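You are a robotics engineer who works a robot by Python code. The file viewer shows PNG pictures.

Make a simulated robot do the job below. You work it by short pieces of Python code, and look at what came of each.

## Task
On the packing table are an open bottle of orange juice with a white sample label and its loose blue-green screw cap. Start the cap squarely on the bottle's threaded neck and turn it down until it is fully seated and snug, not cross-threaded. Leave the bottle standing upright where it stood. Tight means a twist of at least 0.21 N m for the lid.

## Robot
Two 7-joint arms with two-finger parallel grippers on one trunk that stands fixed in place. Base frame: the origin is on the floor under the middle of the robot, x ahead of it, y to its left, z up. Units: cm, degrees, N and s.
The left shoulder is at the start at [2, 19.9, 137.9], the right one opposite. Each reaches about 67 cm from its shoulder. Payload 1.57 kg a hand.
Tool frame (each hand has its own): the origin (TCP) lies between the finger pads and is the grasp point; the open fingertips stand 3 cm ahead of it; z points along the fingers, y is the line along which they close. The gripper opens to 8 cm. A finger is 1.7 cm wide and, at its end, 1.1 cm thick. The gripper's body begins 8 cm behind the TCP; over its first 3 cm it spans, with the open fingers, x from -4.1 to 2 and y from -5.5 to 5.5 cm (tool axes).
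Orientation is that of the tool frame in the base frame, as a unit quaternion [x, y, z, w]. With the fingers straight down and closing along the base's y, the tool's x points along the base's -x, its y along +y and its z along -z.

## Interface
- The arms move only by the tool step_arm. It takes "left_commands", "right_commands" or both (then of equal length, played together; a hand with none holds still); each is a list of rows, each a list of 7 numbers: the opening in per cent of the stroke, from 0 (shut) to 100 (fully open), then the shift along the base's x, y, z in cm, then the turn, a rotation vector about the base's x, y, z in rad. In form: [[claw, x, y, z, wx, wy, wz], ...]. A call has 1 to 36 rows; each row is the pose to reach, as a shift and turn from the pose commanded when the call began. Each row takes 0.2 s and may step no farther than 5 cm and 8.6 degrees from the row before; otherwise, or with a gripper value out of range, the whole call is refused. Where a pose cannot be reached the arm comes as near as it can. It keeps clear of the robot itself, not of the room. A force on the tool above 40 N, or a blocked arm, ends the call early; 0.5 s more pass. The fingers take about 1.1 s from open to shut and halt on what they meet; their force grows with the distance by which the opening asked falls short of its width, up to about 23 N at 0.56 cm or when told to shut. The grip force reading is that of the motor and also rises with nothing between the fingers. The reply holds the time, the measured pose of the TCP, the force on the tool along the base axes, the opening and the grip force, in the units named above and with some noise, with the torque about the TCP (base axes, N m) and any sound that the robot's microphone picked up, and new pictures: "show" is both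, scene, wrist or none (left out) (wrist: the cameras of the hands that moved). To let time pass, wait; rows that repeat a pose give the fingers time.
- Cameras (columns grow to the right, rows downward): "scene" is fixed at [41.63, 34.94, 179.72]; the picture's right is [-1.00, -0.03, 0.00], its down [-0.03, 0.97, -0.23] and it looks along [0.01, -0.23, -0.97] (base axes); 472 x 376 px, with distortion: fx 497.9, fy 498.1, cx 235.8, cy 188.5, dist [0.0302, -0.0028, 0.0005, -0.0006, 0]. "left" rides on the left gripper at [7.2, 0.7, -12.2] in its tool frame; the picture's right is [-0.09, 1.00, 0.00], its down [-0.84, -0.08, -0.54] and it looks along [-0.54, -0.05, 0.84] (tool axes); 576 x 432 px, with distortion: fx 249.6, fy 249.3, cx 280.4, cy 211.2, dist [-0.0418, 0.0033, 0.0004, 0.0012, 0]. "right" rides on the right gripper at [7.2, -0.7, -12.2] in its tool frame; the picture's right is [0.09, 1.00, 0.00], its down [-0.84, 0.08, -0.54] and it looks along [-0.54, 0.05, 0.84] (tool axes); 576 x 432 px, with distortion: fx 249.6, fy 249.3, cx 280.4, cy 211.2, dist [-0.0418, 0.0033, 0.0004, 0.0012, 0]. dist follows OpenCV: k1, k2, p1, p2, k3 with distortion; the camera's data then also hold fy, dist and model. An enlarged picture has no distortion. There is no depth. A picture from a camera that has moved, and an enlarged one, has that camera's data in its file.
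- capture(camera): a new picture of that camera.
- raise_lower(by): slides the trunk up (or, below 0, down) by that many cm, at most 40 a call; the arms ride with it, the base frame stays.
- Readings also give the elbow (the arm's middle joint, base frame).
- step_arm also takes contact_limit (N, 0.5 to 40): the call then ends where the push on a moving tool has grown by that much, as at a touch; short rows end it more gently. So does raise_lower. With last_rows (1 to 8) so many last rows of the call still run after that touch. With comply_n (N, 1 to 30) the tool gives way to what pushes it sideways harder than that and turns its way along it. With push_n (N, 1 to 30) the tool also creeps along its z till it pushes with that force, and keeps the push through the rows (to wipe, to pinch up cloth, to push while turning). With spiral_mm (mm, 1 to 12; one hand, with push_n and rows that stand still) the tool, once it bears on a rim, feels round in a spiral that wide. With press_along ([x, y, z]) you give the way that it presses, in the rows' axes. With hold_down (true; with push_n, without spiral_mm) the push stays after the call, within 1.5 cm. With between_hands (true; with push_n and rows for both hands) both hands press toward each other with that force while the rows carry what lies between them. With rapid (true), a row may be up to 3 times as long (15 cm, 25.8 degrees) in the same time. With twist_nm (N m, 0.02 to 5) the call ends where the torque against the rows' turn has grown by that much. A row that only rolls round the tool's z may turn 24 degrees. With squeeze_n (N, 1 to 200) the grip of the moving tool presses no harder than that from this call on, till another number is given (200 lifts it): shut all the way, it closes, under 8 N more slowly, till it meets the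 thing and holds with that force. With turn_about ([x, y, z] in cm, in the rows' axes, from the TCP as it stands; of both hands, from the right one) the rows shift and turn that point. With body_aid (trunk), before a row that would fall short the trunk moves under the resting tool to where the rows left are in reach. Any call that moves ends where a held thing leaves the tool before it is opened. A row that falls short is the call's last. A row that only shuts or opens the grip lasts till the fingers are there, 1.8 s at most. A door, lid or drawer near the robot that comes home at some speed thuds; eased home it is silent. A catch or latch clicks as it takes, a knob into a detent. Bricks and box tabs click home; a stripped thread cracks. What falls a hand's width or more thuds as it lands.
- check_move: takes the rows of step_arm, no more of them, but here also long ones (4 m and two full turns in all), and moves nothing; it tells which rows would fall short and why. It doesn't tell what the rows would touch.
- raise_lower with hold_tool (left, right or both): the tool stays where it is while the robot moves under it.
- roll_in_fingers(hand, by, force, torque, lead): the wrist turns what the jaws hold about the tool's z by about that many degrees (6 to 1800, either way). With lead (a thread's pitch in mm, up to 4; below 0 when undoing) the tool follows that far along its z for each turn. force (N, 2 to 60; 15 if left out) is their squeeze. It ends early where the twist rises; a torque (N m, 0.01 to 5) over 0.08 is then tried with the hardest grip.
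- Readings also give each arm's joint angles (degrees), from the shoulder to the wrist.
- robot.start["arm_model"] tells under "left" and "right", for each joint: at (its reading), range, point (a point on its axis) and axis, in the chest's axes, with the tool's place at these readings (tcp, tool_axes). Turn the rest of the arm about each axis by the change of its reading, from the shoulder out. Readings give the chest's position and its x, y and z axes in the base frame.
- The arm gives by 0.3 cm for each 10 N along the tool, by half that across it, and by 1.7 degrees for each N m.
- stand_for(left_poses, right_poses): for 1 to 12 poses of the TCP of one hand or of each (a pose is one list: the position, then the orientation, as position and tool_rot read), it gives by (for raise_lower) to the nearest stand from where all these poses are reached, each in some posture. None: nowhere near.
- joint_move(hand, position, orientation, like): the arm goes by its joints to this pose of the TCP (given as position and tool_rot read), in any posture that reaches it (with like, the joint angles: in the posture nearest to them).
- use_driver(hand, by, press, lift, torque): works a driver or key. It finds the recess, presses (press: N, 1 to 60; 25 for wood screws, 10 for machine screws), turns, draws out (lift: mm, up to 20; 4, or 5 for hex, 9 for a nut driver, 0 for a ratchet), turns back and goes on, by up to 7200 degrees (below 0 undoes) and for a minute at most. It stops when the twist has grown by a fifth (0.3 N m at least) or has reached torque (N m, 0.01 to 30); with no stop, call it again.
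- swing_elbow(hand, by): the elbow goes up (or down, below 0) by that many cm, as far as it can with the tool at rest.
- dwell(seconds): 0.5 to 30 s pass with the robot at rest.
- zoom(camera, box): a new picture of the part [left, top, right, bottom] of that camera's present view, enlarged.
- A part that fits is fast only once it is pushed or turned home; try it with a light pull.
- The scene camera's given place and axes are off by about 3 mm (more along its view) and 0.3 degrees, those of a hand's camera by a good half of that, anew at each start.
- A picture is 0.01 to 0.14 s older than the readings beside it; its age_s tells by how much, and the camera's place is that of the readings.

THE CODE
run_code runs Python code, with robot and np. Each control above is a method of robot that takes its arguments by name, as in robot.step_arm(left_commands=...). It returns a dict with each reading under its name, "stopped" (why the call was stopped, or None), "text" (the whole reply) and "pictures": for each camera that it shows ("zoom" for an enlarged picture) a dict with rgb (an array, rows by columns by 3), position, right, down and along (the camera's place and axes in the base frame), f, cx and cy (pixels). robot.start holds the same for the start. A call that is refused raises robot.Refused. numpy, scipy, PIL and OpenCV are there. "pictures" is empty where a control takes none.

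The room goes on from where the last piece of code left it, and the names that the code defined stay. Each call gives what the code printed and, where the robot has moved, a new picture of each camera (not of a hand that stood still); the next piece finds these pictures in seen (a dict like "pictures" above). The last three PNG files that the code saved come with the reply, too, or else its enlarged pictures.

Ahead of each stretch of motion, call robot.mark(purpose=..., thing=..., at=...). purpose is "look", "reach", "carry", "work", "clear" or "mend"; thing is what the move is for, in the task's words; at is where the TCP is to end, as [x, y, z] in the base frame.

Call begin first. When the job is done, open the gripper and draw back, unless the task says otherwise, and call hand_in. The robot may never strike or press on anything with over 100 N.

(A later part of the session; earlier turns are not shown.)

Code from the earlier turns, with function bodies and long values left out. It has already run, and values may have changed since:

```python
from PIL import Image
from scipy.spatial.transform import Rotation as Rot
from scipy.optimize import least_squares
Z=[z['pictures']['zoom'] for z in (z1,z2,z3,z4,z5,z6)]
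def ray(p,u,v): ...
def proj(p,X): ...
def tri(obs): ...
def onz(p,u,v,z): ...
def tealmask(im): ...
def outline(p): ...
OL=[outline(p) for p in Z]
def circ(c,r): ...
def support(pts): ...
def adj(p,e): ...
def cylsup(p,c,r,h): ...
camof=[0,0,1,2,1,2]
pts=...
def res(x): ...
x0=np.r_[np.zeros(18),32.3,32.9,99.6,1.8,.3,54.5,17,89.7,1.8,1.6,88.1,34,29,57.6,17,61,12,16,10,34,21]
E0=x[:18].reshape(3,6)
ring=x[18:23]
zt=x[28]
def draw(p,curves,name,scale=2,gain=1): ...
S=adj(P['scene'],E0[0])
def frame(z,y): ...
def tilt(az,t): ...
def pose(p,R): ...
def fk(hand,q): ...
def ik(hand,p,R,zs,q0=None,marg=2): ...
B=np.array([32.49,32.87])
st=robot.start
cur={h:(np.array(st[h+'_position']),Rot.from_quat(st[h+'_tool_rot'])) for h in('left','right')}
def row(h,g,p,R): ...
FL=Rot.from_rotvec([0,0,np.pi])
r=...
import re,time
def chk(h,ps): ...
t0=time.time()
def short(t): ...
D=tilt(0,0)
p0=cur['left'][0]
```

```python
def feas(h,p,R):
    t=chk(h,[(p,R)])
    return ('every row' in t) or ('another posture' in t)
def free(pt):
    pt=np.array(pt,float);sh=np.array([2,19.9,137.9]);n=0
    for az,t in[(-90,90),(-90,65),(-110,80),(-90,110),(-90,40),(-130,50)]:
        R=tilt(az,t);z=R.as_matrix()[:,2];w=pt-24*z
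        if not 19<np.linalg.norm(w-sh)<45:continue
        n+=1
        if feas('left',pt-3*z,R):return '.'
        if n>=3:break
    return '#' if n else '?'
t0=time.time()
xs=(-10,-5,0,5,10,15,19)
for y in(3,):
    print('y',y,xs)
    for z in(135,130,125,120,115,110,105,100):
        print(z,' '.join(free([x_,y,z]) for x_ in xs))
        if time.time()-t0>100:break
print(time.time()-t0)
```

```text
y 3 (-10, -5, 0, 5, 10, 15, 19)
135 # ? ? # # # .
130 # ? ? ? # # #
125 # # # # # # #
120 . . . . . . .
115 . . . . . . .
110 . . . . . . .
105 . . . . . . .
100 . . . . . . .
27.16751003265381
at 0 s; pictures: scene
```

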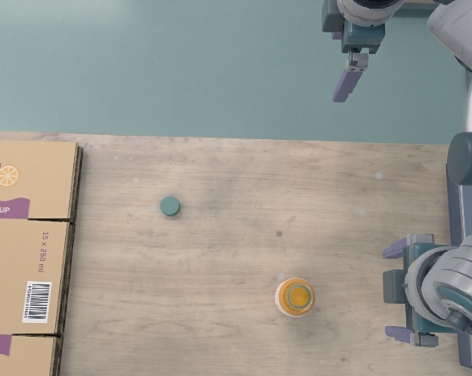

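```python
t0=time.time()
xs=(-30,-22,-15,-5,5,12,18)
for y in(2,12):
    print('y',y,xs)
    for z in(123.5,122,120,112):
        print(z,' '.join(free([x_,y,z]) for x_ in xs))
print(time.time()-t0)
def rpath(zs,az,t,sh,way,back=7):
    R=tilt(az,t)*FL;zz=R.as_matrix()[:,2];p=np.r_[B,94.7]-sh*zz+[0,0,137.94-zs]
    if way<0: ps=[([34,5,121],tilt(130,0)*FL),([34,12,121],tilt(az,35)*FL)]
    else: ps=[([36,4,121],tilt(90,0)),([36,6,121],tilt(175,0)),([34,12,121],tilt(az-10,35)*FL)]
    return ps+[(p-back*zz,R),(p,R)]
for zs,t in((116,79),(114,81),(112,82)):
  for az in(76,82,88):
    for sh in(1.3,2.0):
      print(zs,az,sh,[short(chk('right',rpath(zs,az,t,sh,w))) for w in(-1,1)])
print(time.time()-t0)
```

```text
y 2 (-30, -22, -15, -5, 5, 12, 18)
123.5 . . . # # # #
122 . . . . # # #
120 . . . . # . .
112 . . . . . . .
y 12 (-30, -22, -15, -5, 5, 12, 18)
123.5 . . . . . . .
122 . . . . . . .
120 . . . . . . .
112 . . . . . . .
21.550426483154297
116 76 1.3 ["r4 the arm would meet the robot's body 5.3cm 0.0deg", "r3 the arm would meet the robot's body 0.5cm 23.0deg"]
116 76 2.0 ["r4 the arm would meet the robot's body 4.7cm 0.0deg", "r3 the arm would meet the robot's body 0.5cm 23.0deg"]
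116 82 1.3 ["r4 the arm would meet the robot's body 3.0cm 0.0deg", 'r3 joint 2 at its end (1 is at the should 4.5cm 196.0deg']
116 82 2.0 ["r4 the arm would meet the robot's body 2.3cm 0.0deg", 'r3 joint 2 at its end (1 is at the should 4.5cm 196.0deg']
116 88 1.3 ["r4 the arm would meet the robot's body 3.3cm 0.0deg", 'r3 joint 2 at its end (1 is at the should 4.7cm 199.0deg']
116 88 2.0 ["r4 the arm would meet the robot's body 2.6cm 0.0deg", 'r3 joint 2 at its end (1 is at the should 4.7cm 199.0deg']
114 76 1.3 ["r4 the arm would meet the robot's body 5.4cm 0.0deg", "r3 the arm would meet the robot's body 0.5cm 23.0deg"]
114 76 2.0 ["r4 the arm would meet the robot's body 4.2cm 0.0deg", "r3 the arm would meet the robot's body 0.5cm 23.0deg"]
114 82 1.3 ["r4 the arm would meet the robot's body 2.8cm 0.0deg", 'r3 joint 2 at its end (1 is at the should 4.5cm 196.0deg']
114 82 2.0 ["r4 the arm would meet the robot's body 2.1cm 0.0deg", 'r3 joint 2 at its end (1 is at the should 4.5cm 196.0deg']
114 88 1.3 ["r4 the arm would meet the robot's body 3.0cm 0.0deg", 'r3 joint 2 at its end (1 is at the should 4.7cm 199.0deg']
114 88 2.0 ["r4 the arm would meet the robot's body 2.2cm 0.0deg", 'r3 joint 2 at its end (1 is at the should 4.7cm 199.0deg']
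112 76 1.3 ["r4 the arm would meet the robot's body 4.5cm 0.0deg", "r3 the arm would meet the robot's body 0.5cm 23.0deg"]
112 76 2.0 ["r4 the arm would meet the robot's body 3.7cm 0.0deg", "r3 the arm would meet the robot's body 0.5cm 23.0deg"]
112 82 1.3 ["r4 the arm would meet the robot's body 2.2cm 0.0deg", 'r3 joint 2 at its end (1 is at the should 4.5cm 196.0deg']
112 82 2.0 ["r4 the arm would meet the robot's body 1.8cm 0.0deg", 'r3 joint 2 at its end (1 is at the should 4.5cm 196.0deg']
112 88 1.3 ["r4 the arm would meet the robot's body 2.4cm 0.0deg", 'r3 joint 2 at its end (1 is at the should 4.7cm 199.0deg']
112 88 2.0 ["r4 the arm would meet the robot's body 1.8cm 0.0deg", 'r3 joint 2 at its end (1 is at the should 4.7cm 199.0deg']
52.8225839138031
at 0 s; pictures: scene
```

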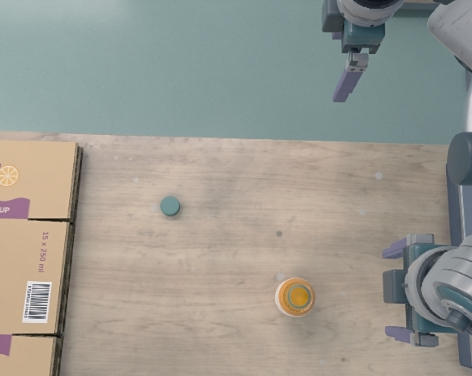

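```python
def chk2(pl,pr,gl=60,gr=100):
    n=max(len(pl),len(pr));pl=pl+[pl[-1]]*(n-len(pl));pr=pr+[pr[-1]]*(n-len(pr))
    return robot.check_move(left_commands=[row('left',gl,p,R) for p,R in pl],right_commands=[row('right',gr,p,R) for p,R in pr])['text']
t0=time.time()
for zs,t in((118,78),(116,79),(114,81)):
  dz=137.94-zs
  for az in(72,77,82):
    out=[]
    for sh in(1.3,2.0):
      pl=[([36,33,126],tilt(0,10)),([40,33,108+dz],tilt(-3,22))]*1
      pl=pl+[pl[-1],([32.5,32.9,104+dz],tilt(-3,22))]
      tx=chk2(pl,rpath(zs,az,t,sh,-1));out.append(tx[:5]+' '+short(tx))
    print(zs,az,out)
print(tx)
xs=(-5,0,3,6,9)
for y in(3,7):
    print('y',y,xs)
    for z in(121,119,117):
        print(z,' '.join(free([x_,y,z]) for x_ in xs))
print(time.time()-t0)
```

```text
118 72 ["left  r1 the arm would meet the robot's body 12.0cm 9.0deg", "left  r1 the arm would meet the robot's body 12.0cm 9.0deg"]
118 77 ["left  r1 the arm would meet the robot's body 12.0cm 9.0deg", "left  r1 the arm would meet the robot's body 12.0cm 9.0deg"]
118 82 ["left  r1 the arm would meet the robot's body 12.0cm 9.0deg", "left  r1 the arm would meet the robot's body 12.0cm 9.0deg"]
116 72 ["left  r1 the arm would meet the robot's body 12.0cm 9.0deg", "left  r1 the arm would meet the robot's body 12.0cm 9.0deg"]
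116 77 ["left  r1 the arm would meet the robot's body 12.0cm 9.0deg", "left  r1 the arm would meet the robot's body 12.0cm 9.0deg"]
116 82 ["left  r1 the arm would meet the robot's body 12.0cm 9.0deg", "left  r1 the arm would meet the robot's body 12.0cm 9.0deg"]
114 72 ["left  r1 the arm would meet the robot's body 12.0cm 9.0deg", "left  r1 the arm would meet the robot's body 12.0cm 9.0deg"]
114 77 ["left  r1 the arm would meet the robot's body 12.0cm 9.0deg", "left  r1 the arm would meet the robot's body 12.0cm 9.0deg"]
114 82 ["left  r1 the arm would meet the robot's body 12.0cm 9.0deg", "left  r1 the arm would meet the robot's body 12.0cm 9.0deg"]
left hand would fall short: row 1, 2, 3, 4 (row 1: the arm would meet the robot's body; short by 12.0 cm and 9.0 degrees; the last pose is in reach with the trunk moved by 10.0 cm; with body_aid the robot looks for a place from which the rows are in reach)
right hand would fall short: row 4 (row 4: the arm would meet the robot's body; short by 2.1 cm and 0.0 degrees; another posture of the arm reaches the last pose; with body_aid the robot looks for a place from which the rows are in reach)
y 3 (-5, 0, 3, 6, 9)
121 . . . # .
119 . . . . .
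117 . . . . .
y 7 (-5, 0, 3, 6, 9)
121 . . . . .
119 . . . . .
117 . . . . .
38.377318143844604
at 0 s; pictures: scene
```

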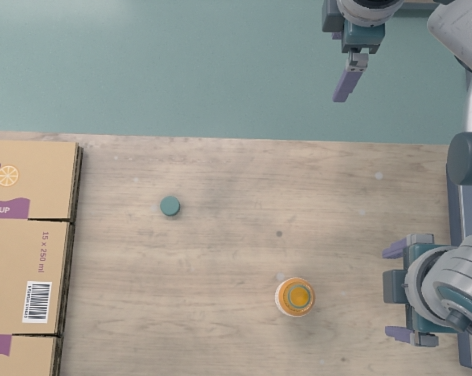

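```python
t0=time.time()
def sh2(tx): return ' | '.join(l[:5]+' '+short(l) for l in tx.split('\n'))
for zs,t in((118,78),(116,79),(114,81)):
  dz=137.94-zs
  for az in(72,77,82):
    out=[]
    for sh in(1.3,2.0):
      pl=[([50,33,119],tilt(0,22))]
      tx=chk2(pl,rpath(zs,az,t,sh,-1,back=6));out.append(sh2(tx))
    print(zs,az,out)
print(time.time()-t0)
```

```text
118 72 ["right r4 the arm would meet the robot's body 5.9cm 0.0deg", "right r4 the arm would meet the robot's body 4.8cm 0.0deg"]
118 77 ["right r4 the arm would meet the robot's body 4.7cm 0.0deg", "right r4 the arm would meet the robot's body 4.0cm 0.0deg"]
118 82 ["right r4 the arm would meet the robot's body 3.5cm 0.0deg", "right r4 the arm would meet the robot's body 2.8cm 0.0deg"]
116 72 ["right r3 the arm would meet the robot's body 5.3cm 18.0deg", "right r3 the arm would meet the robot's body 5.0cm 18.0deg"]
116 77 ["right r4 the arm would meet the robot's body 4.7cm 0.0deg", "right r4 the arm would meet the robot's body 3.7cm 0.0deg"]
116 82 ["right r4 the arm would meet the robot's body 2.8cm 0.0deg", "right r4 the arm would meet the robot's body 2.3cm 0.0deg"]
114 72 ["right r3 the arm would meet the robot's body 5.1cm 18.0deg", "right r3 the arm would meet the robot's body 5.0cm 18.0deg"]
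114 77 ["right r4 the arm would meet the robot's body 4.8cm 0.0deg", "right r4 the arm would meet the robot's body 3.8cm 0.0deg"]
114 82 ["right r4 the arm would meet the robot's body 2.8cm 0.0deg", "right r4 the arm would meet the robot's body 2.0cm 0.0deg"]
7.171608209609985
at 0 s; pictures: scene
```

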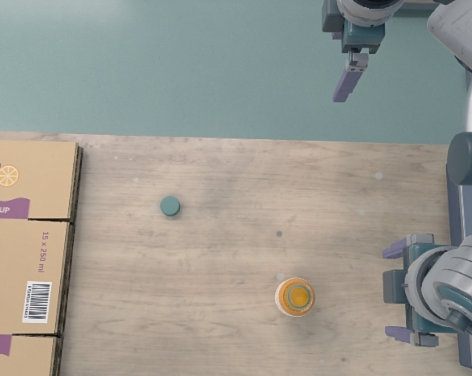

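```python
t0=time.time()
def rpath2(zs,az,t,sh,back=6,up=0):
    R=tilt(az,t)*FL;zz=R.as_matrix()[:,2];p=np.r_[B,94.9]-sh*zz+[0,0,137.94-zs]
    return [([34,6,121],tilt(130,5)*FL),([34,13,122],tilt(az+5,38)*FL),(p-back*zz+[0,0,up],R),(p,R)]
def sh3(tx):
    if 'every row' in tx:return 'ok'
    s=short(tx).replace("the arm would meet the robot's body",'BODY').replace(' at its end (1 is at the should','').replace(' 0.0deg','')
    return s+(' AP' if 'another posture' in tx else '')
pl=[([50,33,119],tilt(0,22))]
for zs in(116,113,110,107):
  for az in(84,90,96):
    print(zs,az,[(t,sh3(chk2(pl,rpath2(zs,az,t,1.5)))) for t in(68,76,84,90)])
print(time.time()-t0)
```

```text
116 84 [(68, 'r4 BODY 1.8cm'), (76, 'r4 BODY 1.8cm'), (84, 'r4 BODY 3.1cm'), (90, 'r4 BODY 4.8cm')]
116 90 [(68, 'r4 BODY 3.0cm'), (76, 'r4 BODY 3.4cm'), (84, 'r4 BODY 4.6cm'), (90, 'r4 BODY 4.0cm')]
116 96 [(68, 'r4 BODY 4.7cm'), (76, 'r4 BODY 5.0cm'), (84, 'r4 BODY 6.3cm 1.0deg'), (90, 'r3 BODY 1.2cm 5.0deg')]
113 84 [(68, 'r4 BODY 1.0cm AP'), (76, 'r4 BODY 1.0cm AP'), (84, 'r4 BODY 2.0cm AP'), (90, 'r4 BODY 3.5cm')]
113 90 [(68, 'r4 BODY 2.2cm'), (76, 'r4 BODY 2.4cm'), (84, 'r4 BODY 3.5cm'), (90, 'r4 BODY 4.9cm')]
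113 96 [(68, 'r4 BODY 3.9cm'), (76, 'r4 BODY 3.9cm'), (84, 'r4 BODY 5.0cm'), (90, 'r3 BODY 0.3cm 1.0deg')]
110 84 [(68, 'r4 BODY 0.6cm AP'), (76, 'ok'), (84, 'r4 BODY 1.0cm AP'), (90, 'r4 BODY 2.4cm AP')]
110 90 [(68, 'r4 BODY 1.7cm'), (76, 'r4 BODY 1.8cm AP'), (84, 'r4 BODY 2.5cm AP'), (90, 'r4 BODY 3.8cm')]
110 96 [(68, 'r4 joint 2 1.9cm'), (76, 'r4 joint 2 1.2cm'), (84, 'r4 BODY 4.0cm'), (90, 'r4 BODY 5.4cm')]
107 84 [(68, 'r4 BODY 0.6cm AP'), (76, 'ok'), (84, 'ok'), (90, 'r4 BODY 1.4cm AP')]
107 90 [(68, 'r4 joint 2 0.4cm AP'), (76, 'r4 BODY 1.0cm AP'), (84, 'r4 BODY 1.8cm AP'), (90, 'r4 BODY 2.9cm AP')]
107 96 [(68, 'r4 joint 2 1.8cm'), (76, 'r4 BODY 2.6cm'), (84, 'r4 BODY 3.4cm'), (90, 'r4 BODY 4.4cm')]
21.064098119735718
at 0 s; pictures: scene
```

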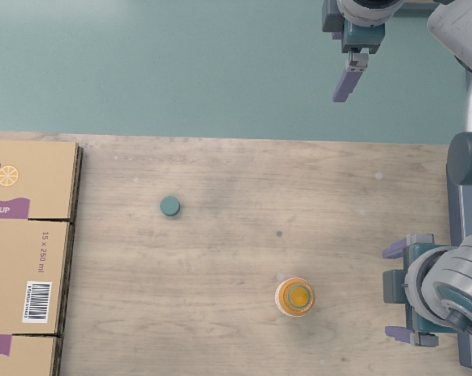

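```python
t0=time.time()
for zs in(116,114,112):
  for az in(76,79,82,85):
    print(zs,az,[(t,sh3(chk2(pl,rpath2(zs,az,t,1.5,up=3)))) for t in(60,66,72,78)])
print(time.time()-t0)
# the bottle's profile
for i in(2,3):
    draw(adj(Z[i],E0[camof[i]]),[(circ([*ring[:2],zt+.4],3.07),(0,255,0)),(circ([*ring[:2],96.1],3.07),(255,0,0)),(circ([*ring[:2],97.9],2.35),(0,0,255))],f'o{i}.png',gain=1.3)
```

```text
116 76 [(60, 'r3 BODY 2.9cm 4.0deg'), (66, 'r3 BODY 0.7cm 1.0deg'), (72, 'r3 BODY 0.9cm 2.0deg AP'), (78, 'r4 BODY 3.5cm AP')]
116 79 [(60, 'r4 BODY 8.1cm'), (66, 'r4 BODY 4.6cm'), (72, 'r4 BODY 2.5cm AP'), (78, 'r4 BODY 1.2cm')]
116 82 [(60, 'r4 BODY 4.6cm'), (66, 'r4 BODY 2.8cm'), (72, 'r4 BODY 1.2cm'), (78, 'r4 BODY 1.2cm')]
116 85 [(60, 'r4 BODY 3.0cm'), (66, 'r4 BODY 2.2cm'), (72, 'r4 BODY 2.0cm'), (78, 'r4 BODY 2.2cm')]
114 76 [(60, 'r3 BODY 3.7cm 6.0deg'), (66, 'r3 BODY 1.3cm 3.0deg AP'), (72, 'r3 BODY 0.6cm 1.0deg AP'), (78, 'r3 BODY 1.1cm 3.0deg AP')]
114 79 [(60, 'r3 BODY 0.9cm 1.0deg'), (66, 'r4 BODY 4.8cm AP'), (72, 'r4 BODY 2.3cm AP'), (78, 'r4 BODY 1.0cm AP')]
114 82 [(60, 'r4 BODY 4.7cm'), (66, 'r4 BODY 2.8cm AP'), (72, 'r4 BODY 1.2cm AP'), (78, 'r4 BODY 1.2cm AP')]
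114 85 [(60, 'r4 BODY 2.7cm'), (66, 'r4 BODY 1.8cm'), (72, 'r4 BODY 1.2cm AP'), (78, 'r4 BODY 1.6cm AP')]
112 76 [(60, 'r3 BODY 4.6cm 7.0deg'), (66, 'r3 BODY 2.6cm 5.0deg AP'), (72, 'r3 BODY 0.5cm 1.0deg AP'), (78, 'r3 BODY 1.1cm 3.0deg AP')]
112 79 [(60, 'r3 BODY 1.9cm 3.0deg'), (66, 'r4 BODY 5.5cm AP'), (72, 'r4 BODY 3.7cm AP'), (78, 'r4 BODY 0.9cm AP')]
112 82 [(60, 'r4 BODY 4.9cm'), (66, 'r4 BODY 2.8cm AP'), (72, 'r4 BODY 1.3cm AP'), (78, 'ok')]
112 85 [(60, 'r4 joint 2 1.5cm'), (66, 'ok'), (72, 'r4 BODY 0.9cm AP'), (78, 'r4 BODY 1.0cm AP')]
23.494300365447998
at 0 s; pictures: scene, o2.png, o3.png
```

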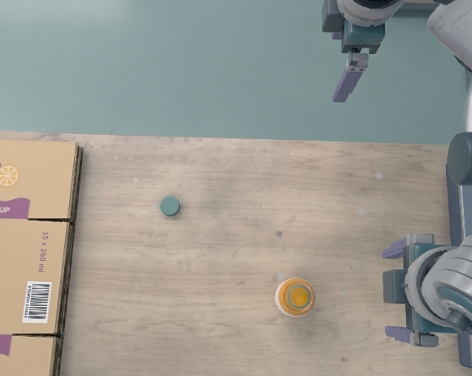

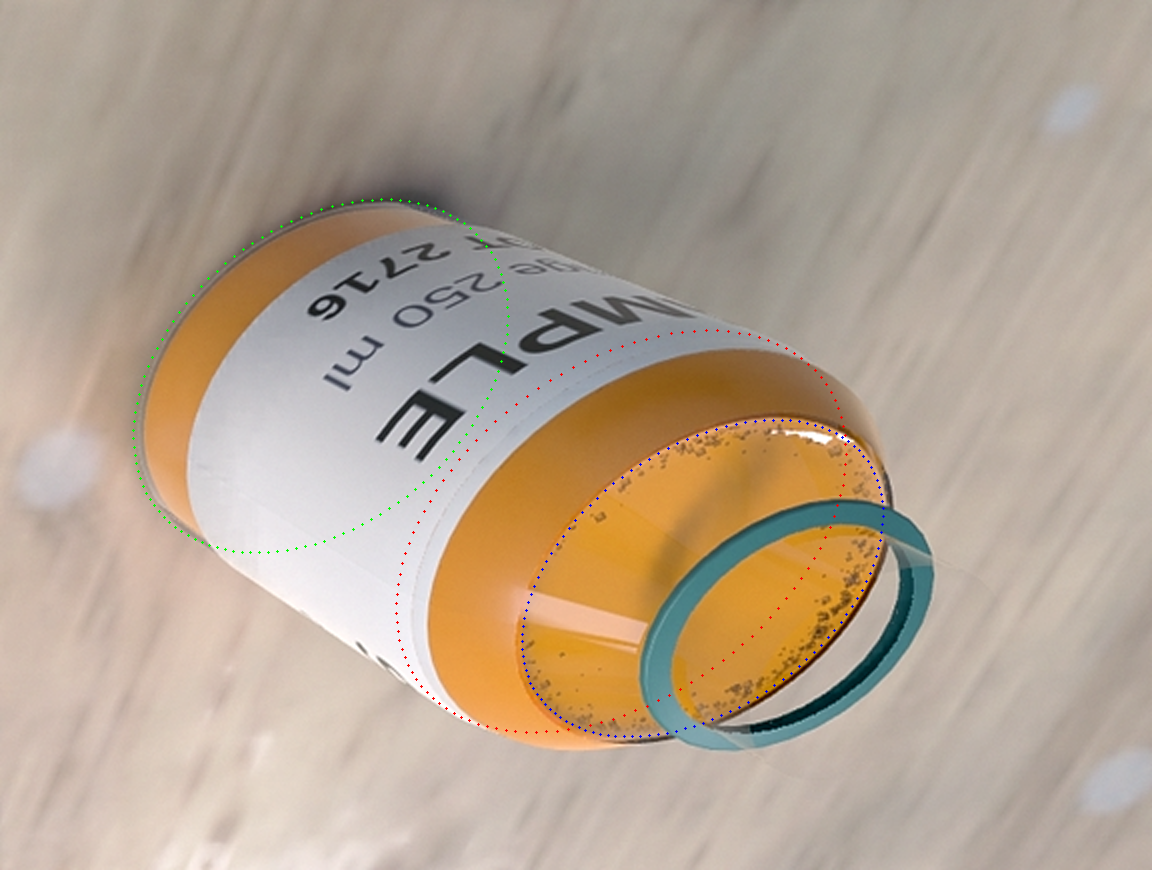

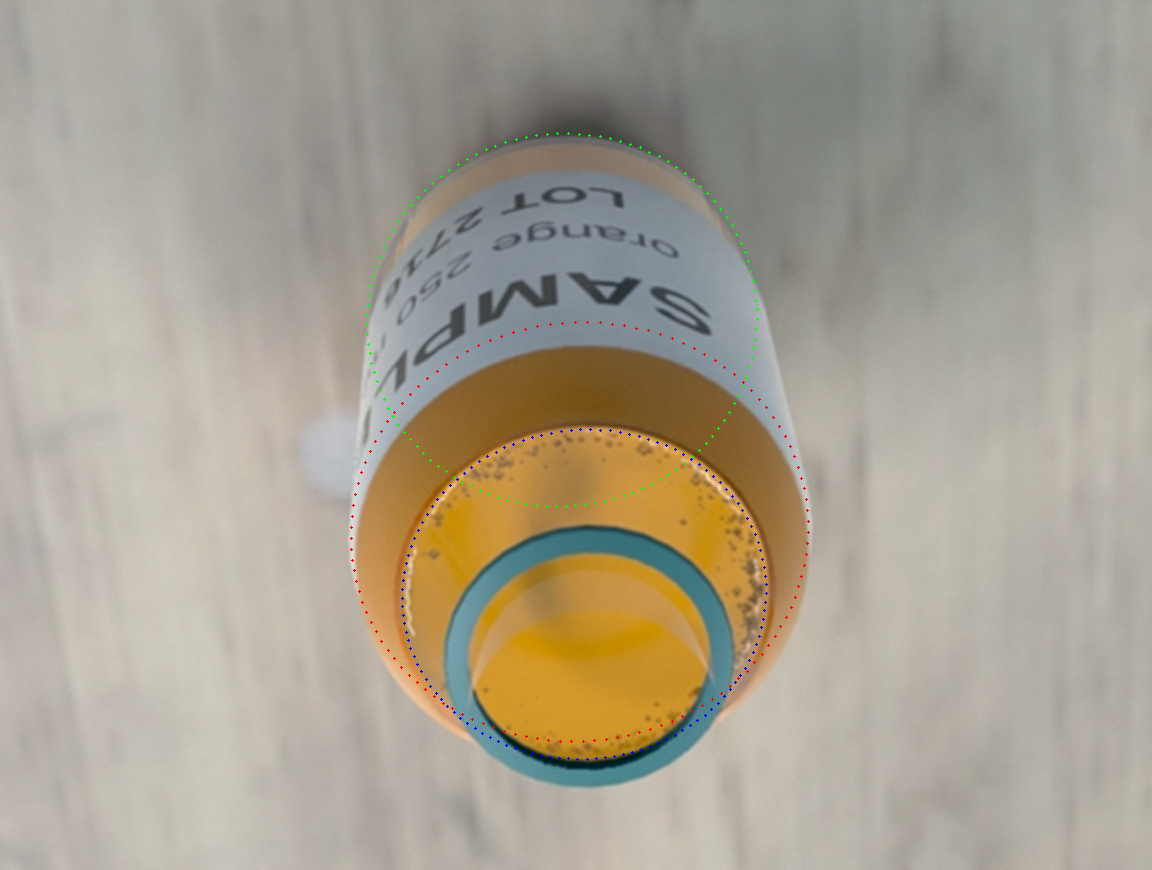

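```python
from scipy.spatial.transform import RotationSpline, Slerp
from scipy.interpolate import CubicSpline
def path(h,wps,n,ease=True,start=None):
    s0=cur[h] if start is None else start
    ps=np.array([s0[0]]+[w[0] for w in wps],float);Rs=Rot.concatenate([s0[1]]+[w[1] for w in wps])
    d=[max(np.linalg.norm(ps[i+1]-ps[i])/3,np.degrees((Rs[i+1]*Rs[i].inv()).magnitude())/7,1e-3) for i in range(len(wps))]
    s=np.r_[0,np.cumsum(d)];s/=s[-1]
    v=np.ones(n)
    if ease and n>=4: v[0]=v[-1]=.4;v[1]=v[-2]=.8
    u=np.clip(np.cumsum(v)/v.sum(),0,1)
    pp=CubicSpline(s,ps,bc_type='natural')(u);RR=Slerp(s,Rs)(u)
    return [(pp[i],RR[i]) for i in range(n)]
def rows(h,pp,g):
    g=np.broadcast_to(g,len(pp));return [row(h,g[i],*pp[i]) for i in range(len(pp))]
def go(pl=None,gl=None,pr=None,gr=None,**kw):
    a={}
    if pl is not None:a['left_commands']=rows('left',pl,gl)
    if pr is not None:a['right_commands']=rows('right',pr,gr)
    r=robot.step_arm(**a,**kw)
    for h,pp in(('left',pl),('right',pr)):
        if pp is not None:
            cur[h]=(np.array(pp[-1][0],float),pp[-1][1]) if not r['stopped'] else (np.array(r[h+'_position']),Rot.from_quat(r[h+'_tool_rot']))
    print(r['text']);return r
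for zs in(114,113,112):
  for az,t in((81,76),(82,76),(83,74),(82,79)):
    dz=137.94-zs
    RG=tilt(az,t)*FL;zz=RG.as_matrix()[:,2];pg=np.r_[B,95.2]-1.9*zz+[0,0,dz]
    RL=tilt(-3,22);zl=RL.as_matrix()[:,2];pc=np.array([55.16,17.04,88.9+dz])-2.3*zl
    a1=path('right',[([35,13,121],tilt(95,30)*FL)],14);a2=path('right',[(pg-5*zz,RG)],9,start=a1[-1]);a3=path('right',[(pg,RG)],6,start=a2[-1])
    l1=path('left',[([38,30,120.5],tilt(0,14)),(pc-9*zl,RL)],14)
    print(zs,az,t,sh2(chk2(l1,a1+a2+a3)))
```

```text
114 81 76 every ok
114 82 76 every ok
114 83 74 right r29 the arm would meet the robot's body 0.4cm 0.0deg
114 82 79 right r29 the arm would meet the robot's body 0.5cm 0.0deg
113 81 76 every ok
113 82 76 every ok
113 83 74 every ok
113 82 79 every ok
112 81 76 every ok
112 82 76 every ok
112 83 74 every ok
112 82 79 every ok
at 0 s; pictures: scene
```

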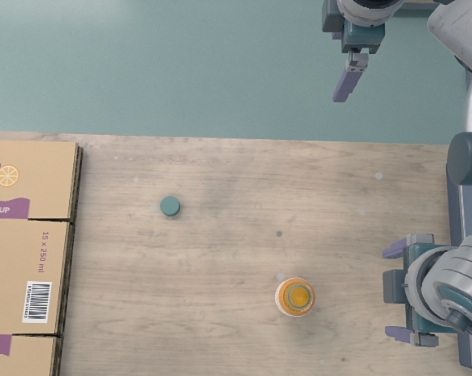

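```python
dz=25.0
RG=tilt(81.5,76)*FL;zz=RG.as_matrix()[:,2];pg=np.r_[B,95.2]-1.9*zz
RL=tilt(-3,22);zl=RL.as_matrix()[:,2];pc=np.array([55.16,17.04,88.9])-2.3*zl
up=np.array([0,0,1.])
a1=path('right',[([35,13,121],tilt(95,30)*FL)],14)
l1=path('left',[([38,30,120.5],tilt(0,14)),(pc-8*zl+dz*up,RL)],14)
robot.mark(purpose='reach',thing='blue-green screw cap (left hand) and juice bottle (right hand)',at=[float(v) for v in pc])
r=go(l1,np.linspace(97,70,14),a1,100)
```

```text
clock: 3.5
left_position: [51.25, 17.15, 123.36]
left_tool_rot: [0.024, 0.981, -0.004, 0.191]
left_ft_force: [0.1, 0.4, -0.5]
left_moment: [-0.02, -0.04, -0.01]
left_grip_width: 5.51
left_grasp_force: 0.0
left_joint angles: [77.6, 21.1, -50.0, 63.9, 50.8, -95.5, 26.4]
left_elbow: [25.11, 26.79, 134.71]
right_position: [34.98, 12.96, 121.14]
right_tool_rot: [0.654, 0.711, 0.177, -0.19]
right_ft_force: [0.6, 1.5, 0.5]
right_moment: [0.03, 0.0, 0.01]
right_grip_width: 8.01
right_grasp_force: 0.1
right_joint angles: [78.8, -2.1, -69.6, 70.6, 85.1, -78.2, 153.8]
right_elbow: [25.47, -16.66, 134.23]
left joints allow a turn about the tool's z of: [200.0, -170.0]
right joints allow a turn about the tool's z of: [20.0, -320.0]
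trunk travel left (down, up): [-75.4, 48.6]
chest position: [-0.05, -0.01, 137.97]
chest axes: [[1.0, 0.0, 0.0], [0.0, 1.0, 0.0], [0.0, 0.0, 1.0]]
at 3 s; pictures: scene, right, left
```

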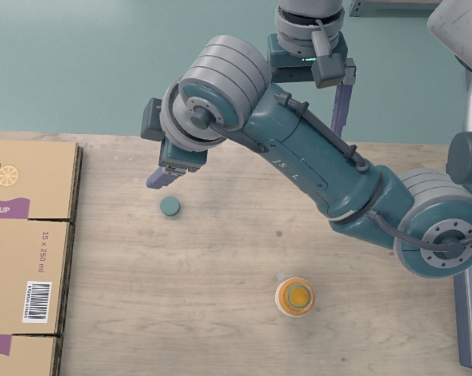

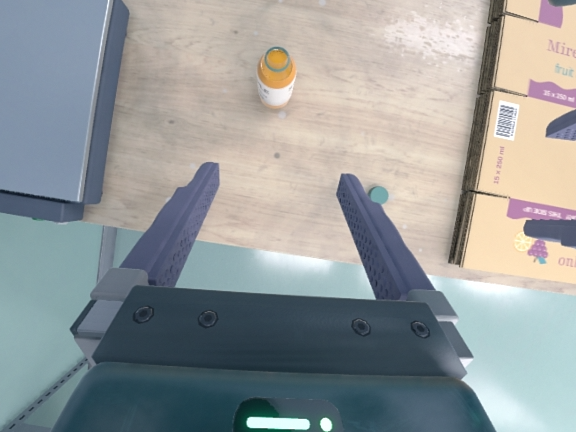

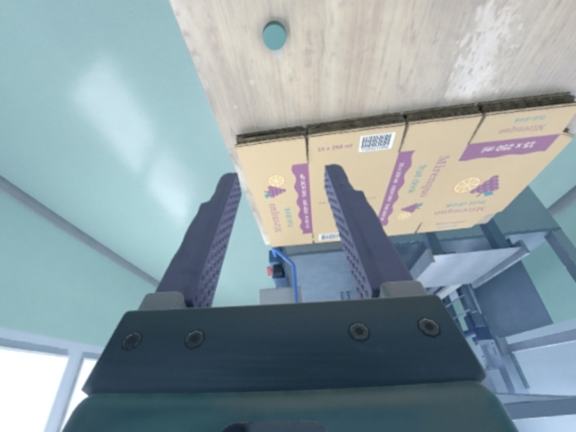

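```python
S1=dict(seen)
s1=robot.zoom(camera='right',box=[0,130,140,235])['pictures']['zoom']
s2=robot.zoom(camera='scene',box=[352,100,472,220])['pictures']['zoom']
n1=robot.zoom(camera='right',box=[227,38,327,113])['pictures']['zoom']
n2=robot.zoom(camera='left',box=[227,0,323,72])['pictures']['zoom']
Image.fromarray(s1['rgb']).resize((1152,870)).save('a.png');Image.fromarray(s2['rgb']).save('b.png');Image.fromarray(np.hstack([n1['rgb'],n2['rgb']])).save('c.png')
print(s1['rgb'].shape,S1['right']['position'])
for z in(87.75,90,92,94,96,98):
    print(z,'scene top edge',onz(S,457.5,215,z),'right top edge',onz(S1['right'],97,100,z),' dark edge',onz(S,448.5,215,z),onz(S1['right'],117,100,z))
```

```text
(435, 576, 3) [ 34.27  13.   135.32]
87.75 scene top edge [ 1.848 16.739 87.75 ] right top edge [-0.289 26.105 87.75 ]  dark edge [ 3.497 16.798 87.75 ] [ 3.435 26.69  87.75 ]
90 scene top edge [ 2.834 17.182 90.   ] right top edge [ 1.345 25.485 90.   ]  dark edge [ 4.442 17.239 90.   ] [ 4.893 26.042 90.   ]
92 scene top edge [ 3.71  17.576 92.   ] right top edge [ 2.798 24.934 92.   ]  dark edge [ 5.282 17.632 92.   ] [ 6.19  25.467 92.   ]
94 scene top edge [ 4.586 17.969 94.   ] right top edge [ 4.251 24.383 94.   ]  dark edge [ 6.122 18.024 94.   ] [ 7.486 24.891 94.   ]
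96 scene top edge [ 5.462 18.363 96.   ] right top edge [ 5.704 23.832 96.   ]  dark edge [ 6.962 18.417 96.   ] [ 8.782 24.316 96.   ]
98 scene top edge [ 6.338 18.757 98.   ] right top edge [ 7.157 23.281 98.   ]  dark edge [ 7.802 18.809 98.   ] [10.079 23.74  98.   ]
at 3 s; pictures: a.png, b.png, c.png
```

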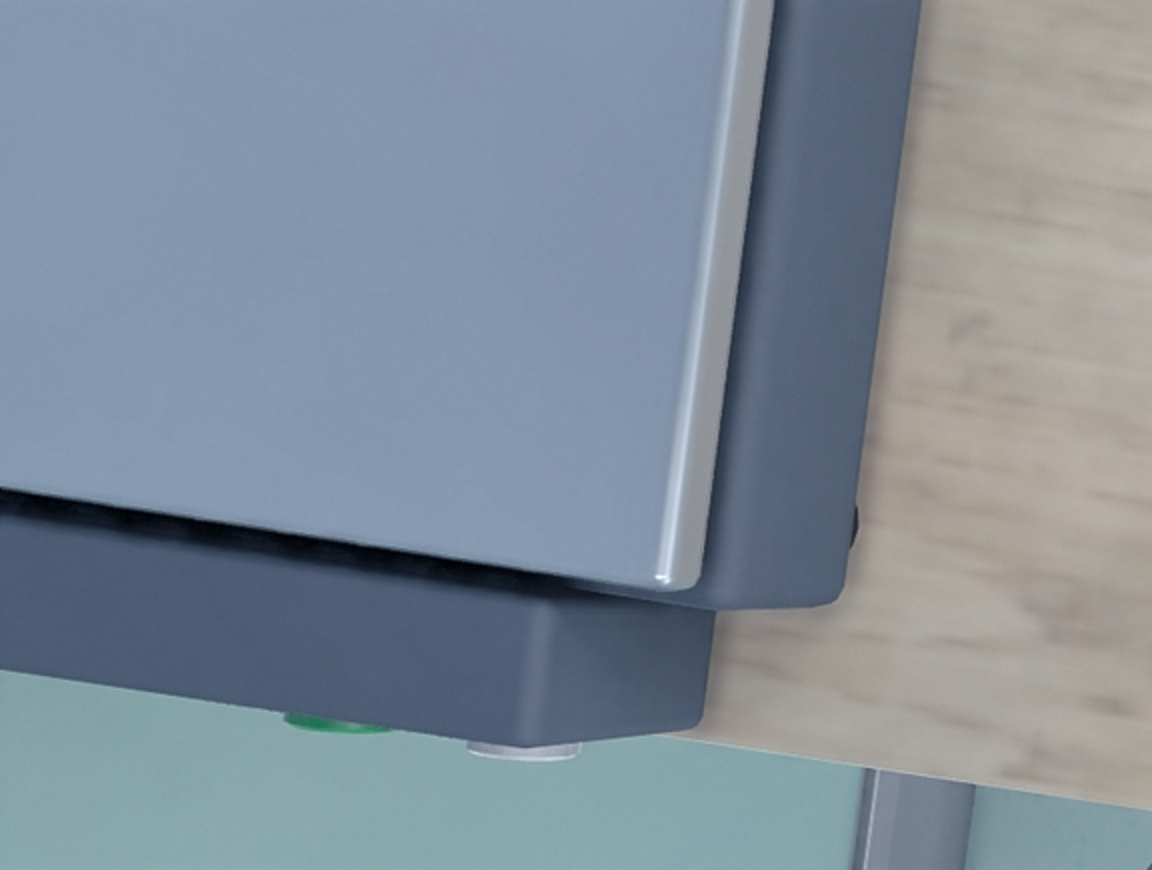

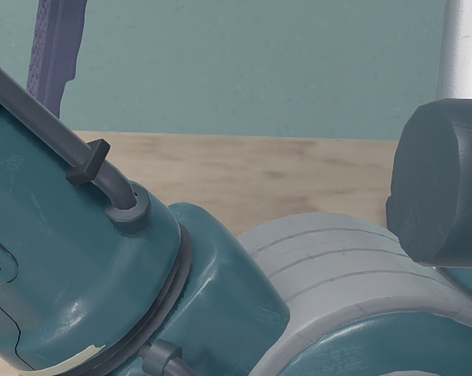

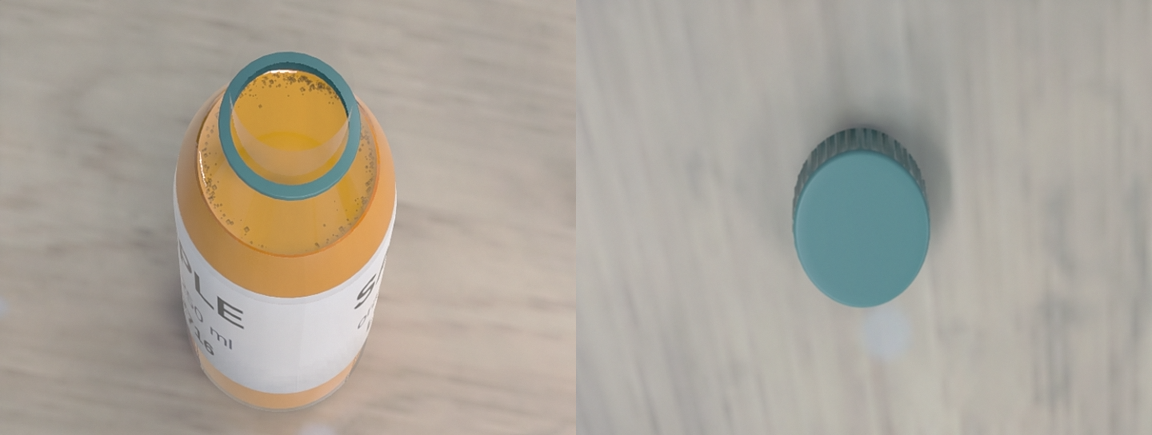

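```python
Ra=adj(s1,E0[1])
for z in(87.75,88.6):
    b=onz(Ra,843/2,597/2,z);o,d=ray(Ra,660/2,584/2);t=o+d*(b[0]-o[0])/d[0];print('scale corner',b,t)
    b=onz(Ra,702/2,725/2,z);o,d=ray(Ra,530/2,745/2);t=o+d*(b[0]-o[0])/d[0];print('display corner',b,t)
for y,xs in((6.5,(-8,-3,1,4.5)),(2,(-8,-3,1))):
    print('y',y,xs)
    for z in(126,124,122.5,121):
        print(z,' '.join(free([x_,y,z]) for x_ in xs))
OBS=[(Z[i],camof[i],OL[i],0 if i in(0,2,3) else 1) for i in range(6)]+[(n1,1,outline(n1),0),(n2,2,outline(n2),1)]
def res(x):
    E=x[:18].reshape(3,6);O=x[18:28].reshape(2,5);zt=x[28];r=[]
    r+=list(E[0]/[.3,.3,.5,.3,.3,.3]);r+=list(E[1]/.17);r+=list(E[2]/.17)
    for p,c,ol,k in OBS:
        o=O[k];r+=list((cylsup(adjc(p,E[c]),o[:3],o[3],o[4])-support(ol)-.5)/5)
    r.append((O[1,2]-O[1,4]-zt)/.05)
    for j,ob in enumerate(pts):
        X=np.r_[x[29+2*j:31+2*j],zt]
        for c,p,u,v in ob:
            r+=list((proj(adjc(p,E[c]),X)[0]-[u,v])/(0.7 if 'dist' in p else 2.5))
    return np.array(r)
def adjc(p,e):
    M=np.c_[p['right'],p['down'],p['along']];return adj(p,np.r_[M@e[:3],M@e[3:]])
s=least_squares(res,x0);x=s.x;E1=x[:18].reshape(3,6)
print(E1);print('ring',x[18:23],'cap',x[23:28],'table',x[28],s.cost)
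print(np.sqrt(np.diag(np.linalg.inv(s.jac.T@s.jac)))[18:29])
```

```text
scale corner [ 3.042  7.311 87.75 ] [ 3.042  7.672 93.626]
display corner [ 0.092  3.586 87.75 ] [ 0.092  3.548 92.761]
scale corner [ 3.598  7.413 88.6  ] [ 3.598  7.767 94.372]
display corner [ 0.701  3.754 88.6  ] [ 0.701  3.717 93.521]
y 6.5 (-8, -3, 1, 4.5)
126 # # # #
124 # # # #
122.5 . . . #
121 . . . .
y 2 (-8, -3, 1)
126 # # #
124 # # #
122.5 . # #
121 . . .
[[-0.224 -0.069  0.673  0.028 -0.231 -0.082]
 [ 0.059  0.036 -0.108 -0.002  0.039  0.07 ]
 [-0.063 -0.138  0.048 -0.001 -0.057 -0.019]]
ring [32.39  32.767 99.813  1.784  0.143] cap [54.924 17.001 89.559  1.792  1.587] table 87.96754377053993 5.28551463100724
[0.058 0.102 0.174 0.021 0.112 0.102 0.088 0.228 0.024 0.115 0.218]
at 3 s; pictures: scene
```

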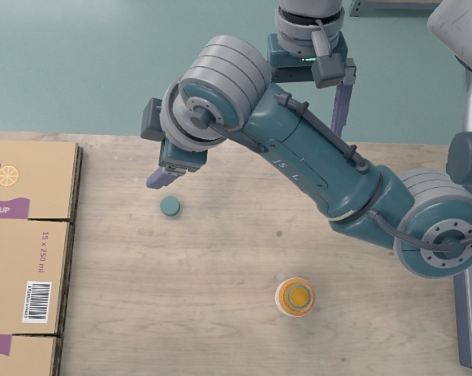

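```python
B=x[18:20].copy();zr=x[20];C=x[23:26].copy();zt=x[28]
pg=np.r_[B,95.3]-1.9*zz
pc=np.r_[C[:2],zt+1.15]-2.35*zl
print(pc,'lowest corner',(pc+3*zl)[2]-.85*np.sin(np.radians(22))-zt)
o=dz*up
for back in(0,5,8):
    a2=path('right',[(pg-max(back,5)*zz+o,RG)],9)
    a2+=path('right',[(pg-back*zz+o,RG)],4,start=a2[-1])
    l2=[cur['left']]*13+path('left',[(pc+o,RL)],6)
    l2+=path('left',[(pc+o+[-4,1,9],RL),(np.r_[B[0]+8,B[1]-4,106]+o,RL),(np.r_[B[0]-1,B[1],106]+o,RL)],14,start=l2[-1])
    print(back,chk2(l2,a2))
```

```text
[54.045 17.048 91.296] lowest corner 0.22891489012806687
0 left hand would fall short: row 25, 28, 29, 30, 31, 32, 33 (row 25: the arm would meet the robot's body; short by 1.8 cm and 0.0 degrees; the last pose is in reach with the trunk moved by 10.0 cm; with body_aid the robot looks for a place from which the rows are in reach)
5 left hand would fall short: row 28, 29, 30, 31, 32, 33 (row 28: the arm would meet the robot's body; short by 3.0 cm and 0.0 degrees; the last pose is in reach with the trunk moved by 10.0 cm; with body_aid the robot looks for a place from which the rows are in reach)
8 left hand would fall short: row 28, 29, 30, 31, 32, 33 (row 28: the arm would meet the robot's body; short by 3.0 cm and 0.0 degrees; the last pose is in reach with the trunk moved by 10.0 cm; with body_aid the robot looks for a place from which the rows are in reach)
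at 3 s; pictures: scene
```

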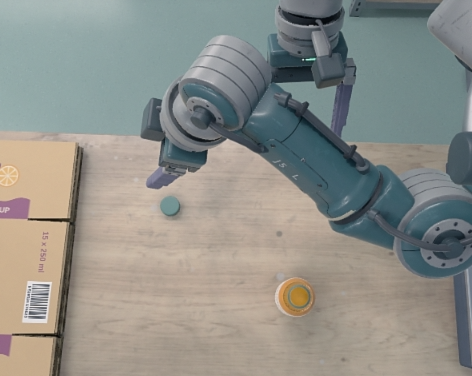

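```python
t0=time.time()
a2=[(pg-5*zz+o,RG),(pg+o,RG)]
for az in(-120,-90,-60,-30,30,60,90):
    R=tilt(az,22);z_=R.as_matrix()[:,2];pb=np.r_[B,zr+1.9]-2.35*z_+o
    l2=[cur['left'],(pc+o,RL),(pc+o+[-3,2,7],RL),(np.r_[B[0]+11,B[1]-2,104]+o,tilt(az/2,22)),(pb+2.2*up,R),(pb,R),(np.r_[B,zr+4]+o,tilt(az,0)),(np.r_[B,zr+4]+o,tilt(az-45,0)),(np.r_[B,zr+4]+o,tilt(az-90,0))]
    print(az,chk2(l2,a2)[:230])
print(time.time()-t0)
```

```text
-120 left hand would fall short: row 4, 5, 6, 7, 8, 9 (row 4: the arm would meet the robot's body; short by 0.7 cm and 3.0 degrees; the last pose is in reach with the trunk moved by 5.0 cm; with body_aid the robot looks for a place fro
-90 left hand would fall short: row 5, 7, 8, 9 (row 5: the arm would meet the robot's body; short by 1.2 cm and 5.0 degrees; the last pose is in reach with the trunk moved by 5.0 cm; with body_aid the robot looks for a place from whic
-60 left hand would fall short: row 7, 8, 9 (row 7: the arm would meet the robot's body; short by 0.8 cm and 20.0 degrees; the last pose is in reach with the trunk moved by 5.0 cm; with body_aid the robot looks for a place from which 
-30 left hand would fall short: row 5, 6, 7, 8, 9 (row 5: the arm would meet the robot's body; short by 12.0 cm and 15.0 degrees; the last pose is in reach with the trunk moved by 5.0 cm; with body_aid the robot looks for a place from
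30 left hand would fall short: row 4, 5, 6, 7, 8, 9 (row 4: the arm would meet the robot's body; short by 3.6 cm and 4.0 degrees; the last pose is in reach with the trunk moved by 5.0 cm; with body_aid the robot looks for a place fro
60 left hand would fall short: row 4, 5, 6, 7, 8, 9 (row 4: the arm would meet the robot's body; short by 2.5 cm and 6.0 degrees; the last pose is in reach with the trunk moved by 5.0 cm; with body_aid the robot looks for a place fro
90 left hand would fall short: row 5, 6, 7, 8, 9 (row 5: the arm would meet the robot's body; short by 11.2 cm and 45.0 degrees; the last pose is in reach with the trunk moved by 5.0 cm; with body_aid the robot looks for a place from
9.962340593338013
at 3 s; pictures: scene
```

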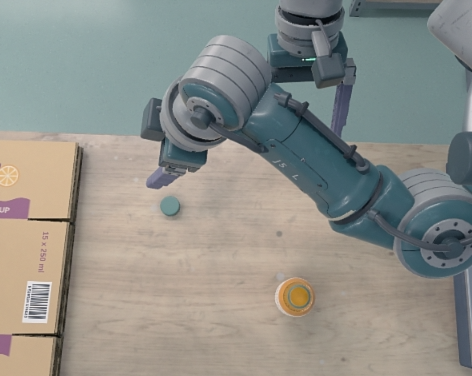

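```python
t0=time.time()
def st1(h,p,R):
    t=chk2([(p,R)],[([36,-5,118],cur['right'][1])])
    return 'Y' if 'every row' in t else ('A' if 'another posture' in t else '-')
zs_=(120,122,124,126,128,130,133)
print(zs_)
for az in(60,0,-45,-90,-135,180):
    print('upright',az,[st1('left',np.r_[B,z],tilt(az,0)) for z in zs_])
for az in(-60,-120):
  for xy in([32.4,32.8],[36,32.8],[40,32.8],[32.4,40],[32.4,46],[25,45],[40,20],[36,25]):
    print(az,xy,sh2(chk2([([45,30,115],tilt(az/2,10)),([*xy,112],tilt(az,0)),([*xy,142],tilt(az,0))],[([36,-5,118],cur['right'][1])])))
print(time.time()-t0)
```

```text
(120, 122, 124, 126, 128, 130, 133)
upright 60 ['Y', 'Y', 'Y', '-', '-', '-', '-']
upright 0 ['Y', 'Y', 'Y', '-', '-', '-', '-']
upright -45 ['Y', 'Y', 'Y', '-', '-', '-', '-']
upright -90 ['Y', 'Y', 'Y', '-', '-', '-', '-']
upright -135 ['Y', 'Y', 'Y', '-', '-', '-', '-']
upright 180 ['Y', 'Y', 'Y', '-', '-', '-', '-']
-60 [32.4, 32.8] left  r3 the arm would meet the robot's body 17.1cm 0.0deg
-60 [36, 32.8] left  r3 the arm would meet the robot's body 14.7cm 0.0deg
-60 [40, 32.8] left  r3 the arm would meet the robot's body 15.0cm 0.0deg
-60 [32.4, 40] left  r3 the arm would meet the robot's body 14.3cm 0.0deg
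-60 [32.4, 46] left  r3 the arm would meet the robot's body 14.8cm 0.0deg
-60 [25, 45] left  r3 the arm would meet the robot's body 12.2cm 0.0deg
-60 [40, 20] left  r3 the arm would meet the robot's body 14.9cm 0.0deg
-60 [36, 25] left  r3 the arm would meet the robot's body 16.9cm 0.0deg
-120 [32.4, 32.8] left  r3 the arm would meet the robot's body 17.3cm 0.0deg
-120 [36, 32.8] left  r3 the arm would meet the robot's body 14.8cm 0.0deg
-120 [40, 32.8] left  r3 the arm would meet the robot's body 15.0cm 0.0deg
-120 [32.4, 40] left  r3 the arm would meet the robot's body 14.5cm 0.0deg
-120 [32.4, 46] left  r3 the arm would meet the robot's body 15.0cm 0.0deg
-120 [25, 45] left  r3 the arm would meet the robot's body 12.0cm 0.0deg
-120 [40, 20] left  r3 the arm would meet the robot's body 15.0cm 0.0deg
-120 [36, 25] left  r3 the arm would meet the robot's body 17.0cm 0.0deg
21.492860555648804
at 3 s; pictures: scene
```

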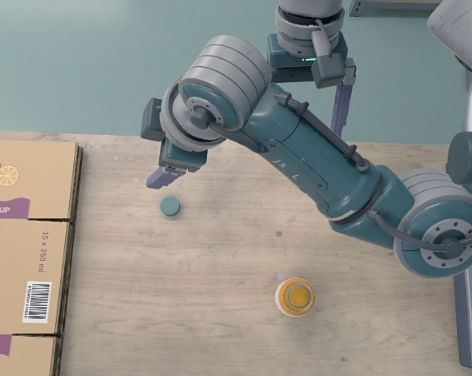

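```python
t0=time.time()
def reachsh(zs,az,t,zg=95.9):
    o=(137.95-zs)*up
    R=tilt(az,t)*FL;z_=R.as_matrix()[:,2];c=np.r_[B,zg]+o
    a=path('right',[(c-7*z_,R)],9);shs=[6,5,4,3.4,3,2.8,2.6,2.4,2.2,2.0,1.8,1.6,1.4,1.2]
    a+=[(c-s_*z_,R) for s_ in shs]
    tx=chk2([cur['left']],a)
    m=re.search(r'\(row (\d+): ([^;]*); short by ([\d.]+)',tx)
    if not m:return 'all'
    k=int(m[1])-10
    return 'early' if k<0 else f'{shs[k]}+{m[3]}{m[2][0]}'
for zs in(116.5,117.5):
    for az in(79,80,81,82,83):
        print(zs,az,[(t,reachsh(zs,az,t)) for t in(71,74,77,80)])
print(time.time()-t0)
for az in(-45,-90):
    zz_=np.arange(123.6,126.7,.2)
    tx=chk2([([45,30,115],tilt(az/2,10)),([*B,122],tilt(az,0))]+[([*B,z],tilt(az,0)) for z in zz_],[([36,-5,118],cur['right'][1])])
    m=re.search(r'\(row (\d+): ([^;]*); short by ([\d.]+)',tx);print(az,zz_[int(m[1])-3],m[3])
```

```text
116.5 79 [(71, '1.6+0.3t'), (74, 'all'), (77, '1.2+0.5t'), (80, '1.2+0.5t')]
116.5 80 [(71, 'all'), (74, 'all'), (77, '1.2+0.5t'), (80, '1.2+0.5t')]
116.5 81 [(71, 'all'), (74, '1.4+0.4t'), (77, '1.4+0.4t'), (80, '1.4+0.4t')]
116.5 82 [(71, '1.2+0.3t'), (74, '1.4+0.4t'), (77, '1.6+0.3t'), (80, '1.4+0.4t')]
116.5 83 [(71, 'all'), (74, 'all'), (77, '1.2+0.5t'), (80, '1.4+0.4t')]
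117.5 79 [(71, '1.2+0.5t'), (74, '1.2+0.5t'), (77, '1.6+0.3t'), (80, '1.6+0.3t')]
117.5 80 [(71, '1.2+0.5t'), (74, '1.6+0.3t'), (77, '1.2+0.5t'), (80, '1.6+0.3t')]
117.5 81 [(71, '1.2+0.5t'), (74, '1.6+0.3t'), (77, '1.4+0.4t'), (80, '1.8+0.4t')]
117.5 82 [(71, '1.4+0.4t'), (74, '1.2+0.5t'), (77, '1.4+0.4t'), (80, '3+0.4t')]
117.5 83 [(71, '1.8+0.3t'), (74, '1.4+0.4t'), (77, '1.6+0.3t'), (80, '1.8+0.4t')]
14.82047724723816
-45 125.20000000000002 0.4
-90 125.20000000000002 0.4
at 3 s; pictures: scene
```

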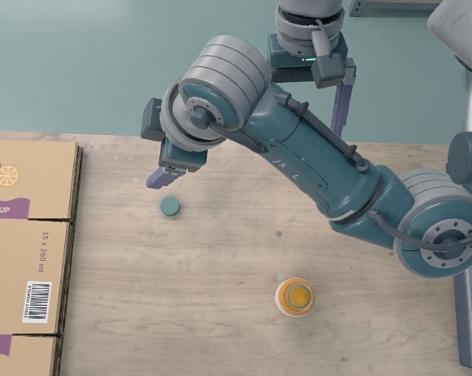

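```python
dz=20.6;o=dz*up
RG=tilt(79.5,73)*FL;zz=RG.as_matrix()[:,2];pg=np.r_[B,95.8]-2.0*zz
a2=path('right',[(pg-5*zz+o,RG)],9)
a3=a2+path('right',[(pg+o,RG)],6,start=a2[-1])
for az in(-15,-30,-45,-60):
    R=tilt(az,22);z_=R.as_matrix()[:,2];pb=np.r_[B,zr+1.55]-2.35*z_+o
    l2=[cur['left']]*9+path('left',[(pc+o,RL)],6)
    l2+=path('left',[(pc+o+[-3,2,7],tilt(-3+az*.15,22)),(np.r_[B[0]+9,B[1]-4,105]+o,tilt(az*.6,22)),(pb+2.2*up,R)],12,start=l2[-1])
    l2+=[(pb,R)]+[(np.r_[B,zr+3.7]+o,tilt(az-k,0)) for k in(0,45,90,135)]
    print(az,chk2(l2,a3)[:230])
```

```text
-15 left hand would fall short: row 23, 24, 25, 26, 27, 28, 29 (row 23: the arm would meet the robot's body; short by 2.2 cm and 1.0 degrees; another posture of the arm reaches the last pose; with body_aid the robot looks for a place 
-30 left hand would fall short: row 23, 25, 26, 27, 28, 29 (row 23: the arm would meet the robot's body; short by 1.0 cm and 1.0 degrees; another posture of the arm reaches the last pose; with body_aid the robot looks for a place from
-45 left hand would fall short: row 24 (row 24: the arm would meet the robot's body; short by 2.0 cm and 3.0 degrees; another posture of the arm reaches the last pose; with body_aid the robot looks for a place from which the rows are 
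-60 left hand would fall short: row 32 (row 32: the arm would meet the robot's body; short by 0.0 cm and 248.0 degrees; another posture of the arm reaches the last pose; with body_aid the robot looks for a place from which the rows ar
at 3 s; pictures: scene
```

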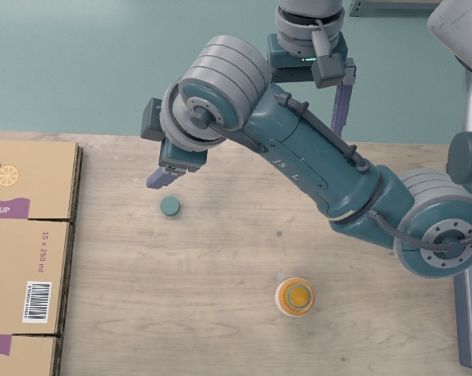

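```python
robot.mark(purpose='reach',thing='bottle of orange juice',at=[float(v) for v in pg])
r=go(pr=a2,gr=100)
assert not r['stopped'] and np.linalg.norm(np.array(r['right_position'])-a2[-1][0])<.6
r=robot.raise_lower(by=-dz);print(r['text'])
for h in cur:cur[h]=(cur[h][0]-o,cur[h][1])
print(cur['left'][0],cur['right'][0])
```

```text
clock: 5.6
left_position: [51.23, 17.15, 123.35]
left_tool_rot: [0.025, 0.981, -0.003, 0.19]
left_ft_force: [0.3, 0.1, 0.2]
left_moment: [0.01, 0.0, -0.04]
left_grip_width: 5.51
left_grasp_force: 0.0
left_joint angles: [77.8, 21.1, -50.0, 63.8, 50.9, -95.6, 26.4]
left_elbow: [24.98, 26.45, 134.1]
right_position: [31.15, 26.28, 118.65]
right_tool_rot: [0.62, 0.513, 0.457, -0.378]
right_ft_force: [-0.6, 0.2, 0.4]
right_moment: [-0.02, 0.01, -0.04]
right_grip_width: 8.01
right_grasp_force: 0.1
right_joint angles: [41.5, -10.0, -63.9, 78.8, 52.0, -33.7, 161.7]
right_elbow: [18.41, -13.53, 121.41]
right joints allow a turn about the tool's z of: [20.0, -360.0]
trunk travel left (down, up): [-75.4, 48.6]
chest position: [-0.04, -0.1, 137.81]
chest axes: [[1.0, 0.0, 0.0], [0.0, 1.0, 0.0], [0.0, 0.0, 1.0]]
clock: 8.6
left_position: [51.29, 17.36, 103.01]
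left_tool_rot: [0.025, 0.981, -0.003, 0.191]
left_ft_force: [0.0, -0.6, 0.3]
left_moment: [-0.01, 0.04, -0.01]
left_grip_width: 5.51
left_grasp_force: 0.0
left_joint angles: [78.5, 21.6, -51.3, 63.8, 52.2, -95.3, 26.8]
left_elbow: [25.21, 26.92, 114.1]
right_position: [31.26, 26.22, 98.15]
right_tool_rot: [0.62, 0.514, 0.456, -0.379]
right_ft_force: [-0.6, -0.3, 0.3]
right_moment: [-0.03, 0.0, -0.02]
right_grip_width: 8.01
right_grasp_force: 0.1
right_joint angles: [41.5, -10.0, -63.8, 79.0, 51.8, -34.0, 161.9]
right_elbow: [18.17, -13.57, 100.76]
trunk travel left (down, up): [-54.8, 69.2]
chest position: [-0.0, -0.01, 117.3]
chest axes: [[1.0, 0.0, 0.0], [0.0, 1.0, 0.0], [0.0, 0.0, 1.0]]
[ 51.307  17.242 102.85 ] [31.17  26.185 97.847]
at 9 s; pictures: scene, right, left
```

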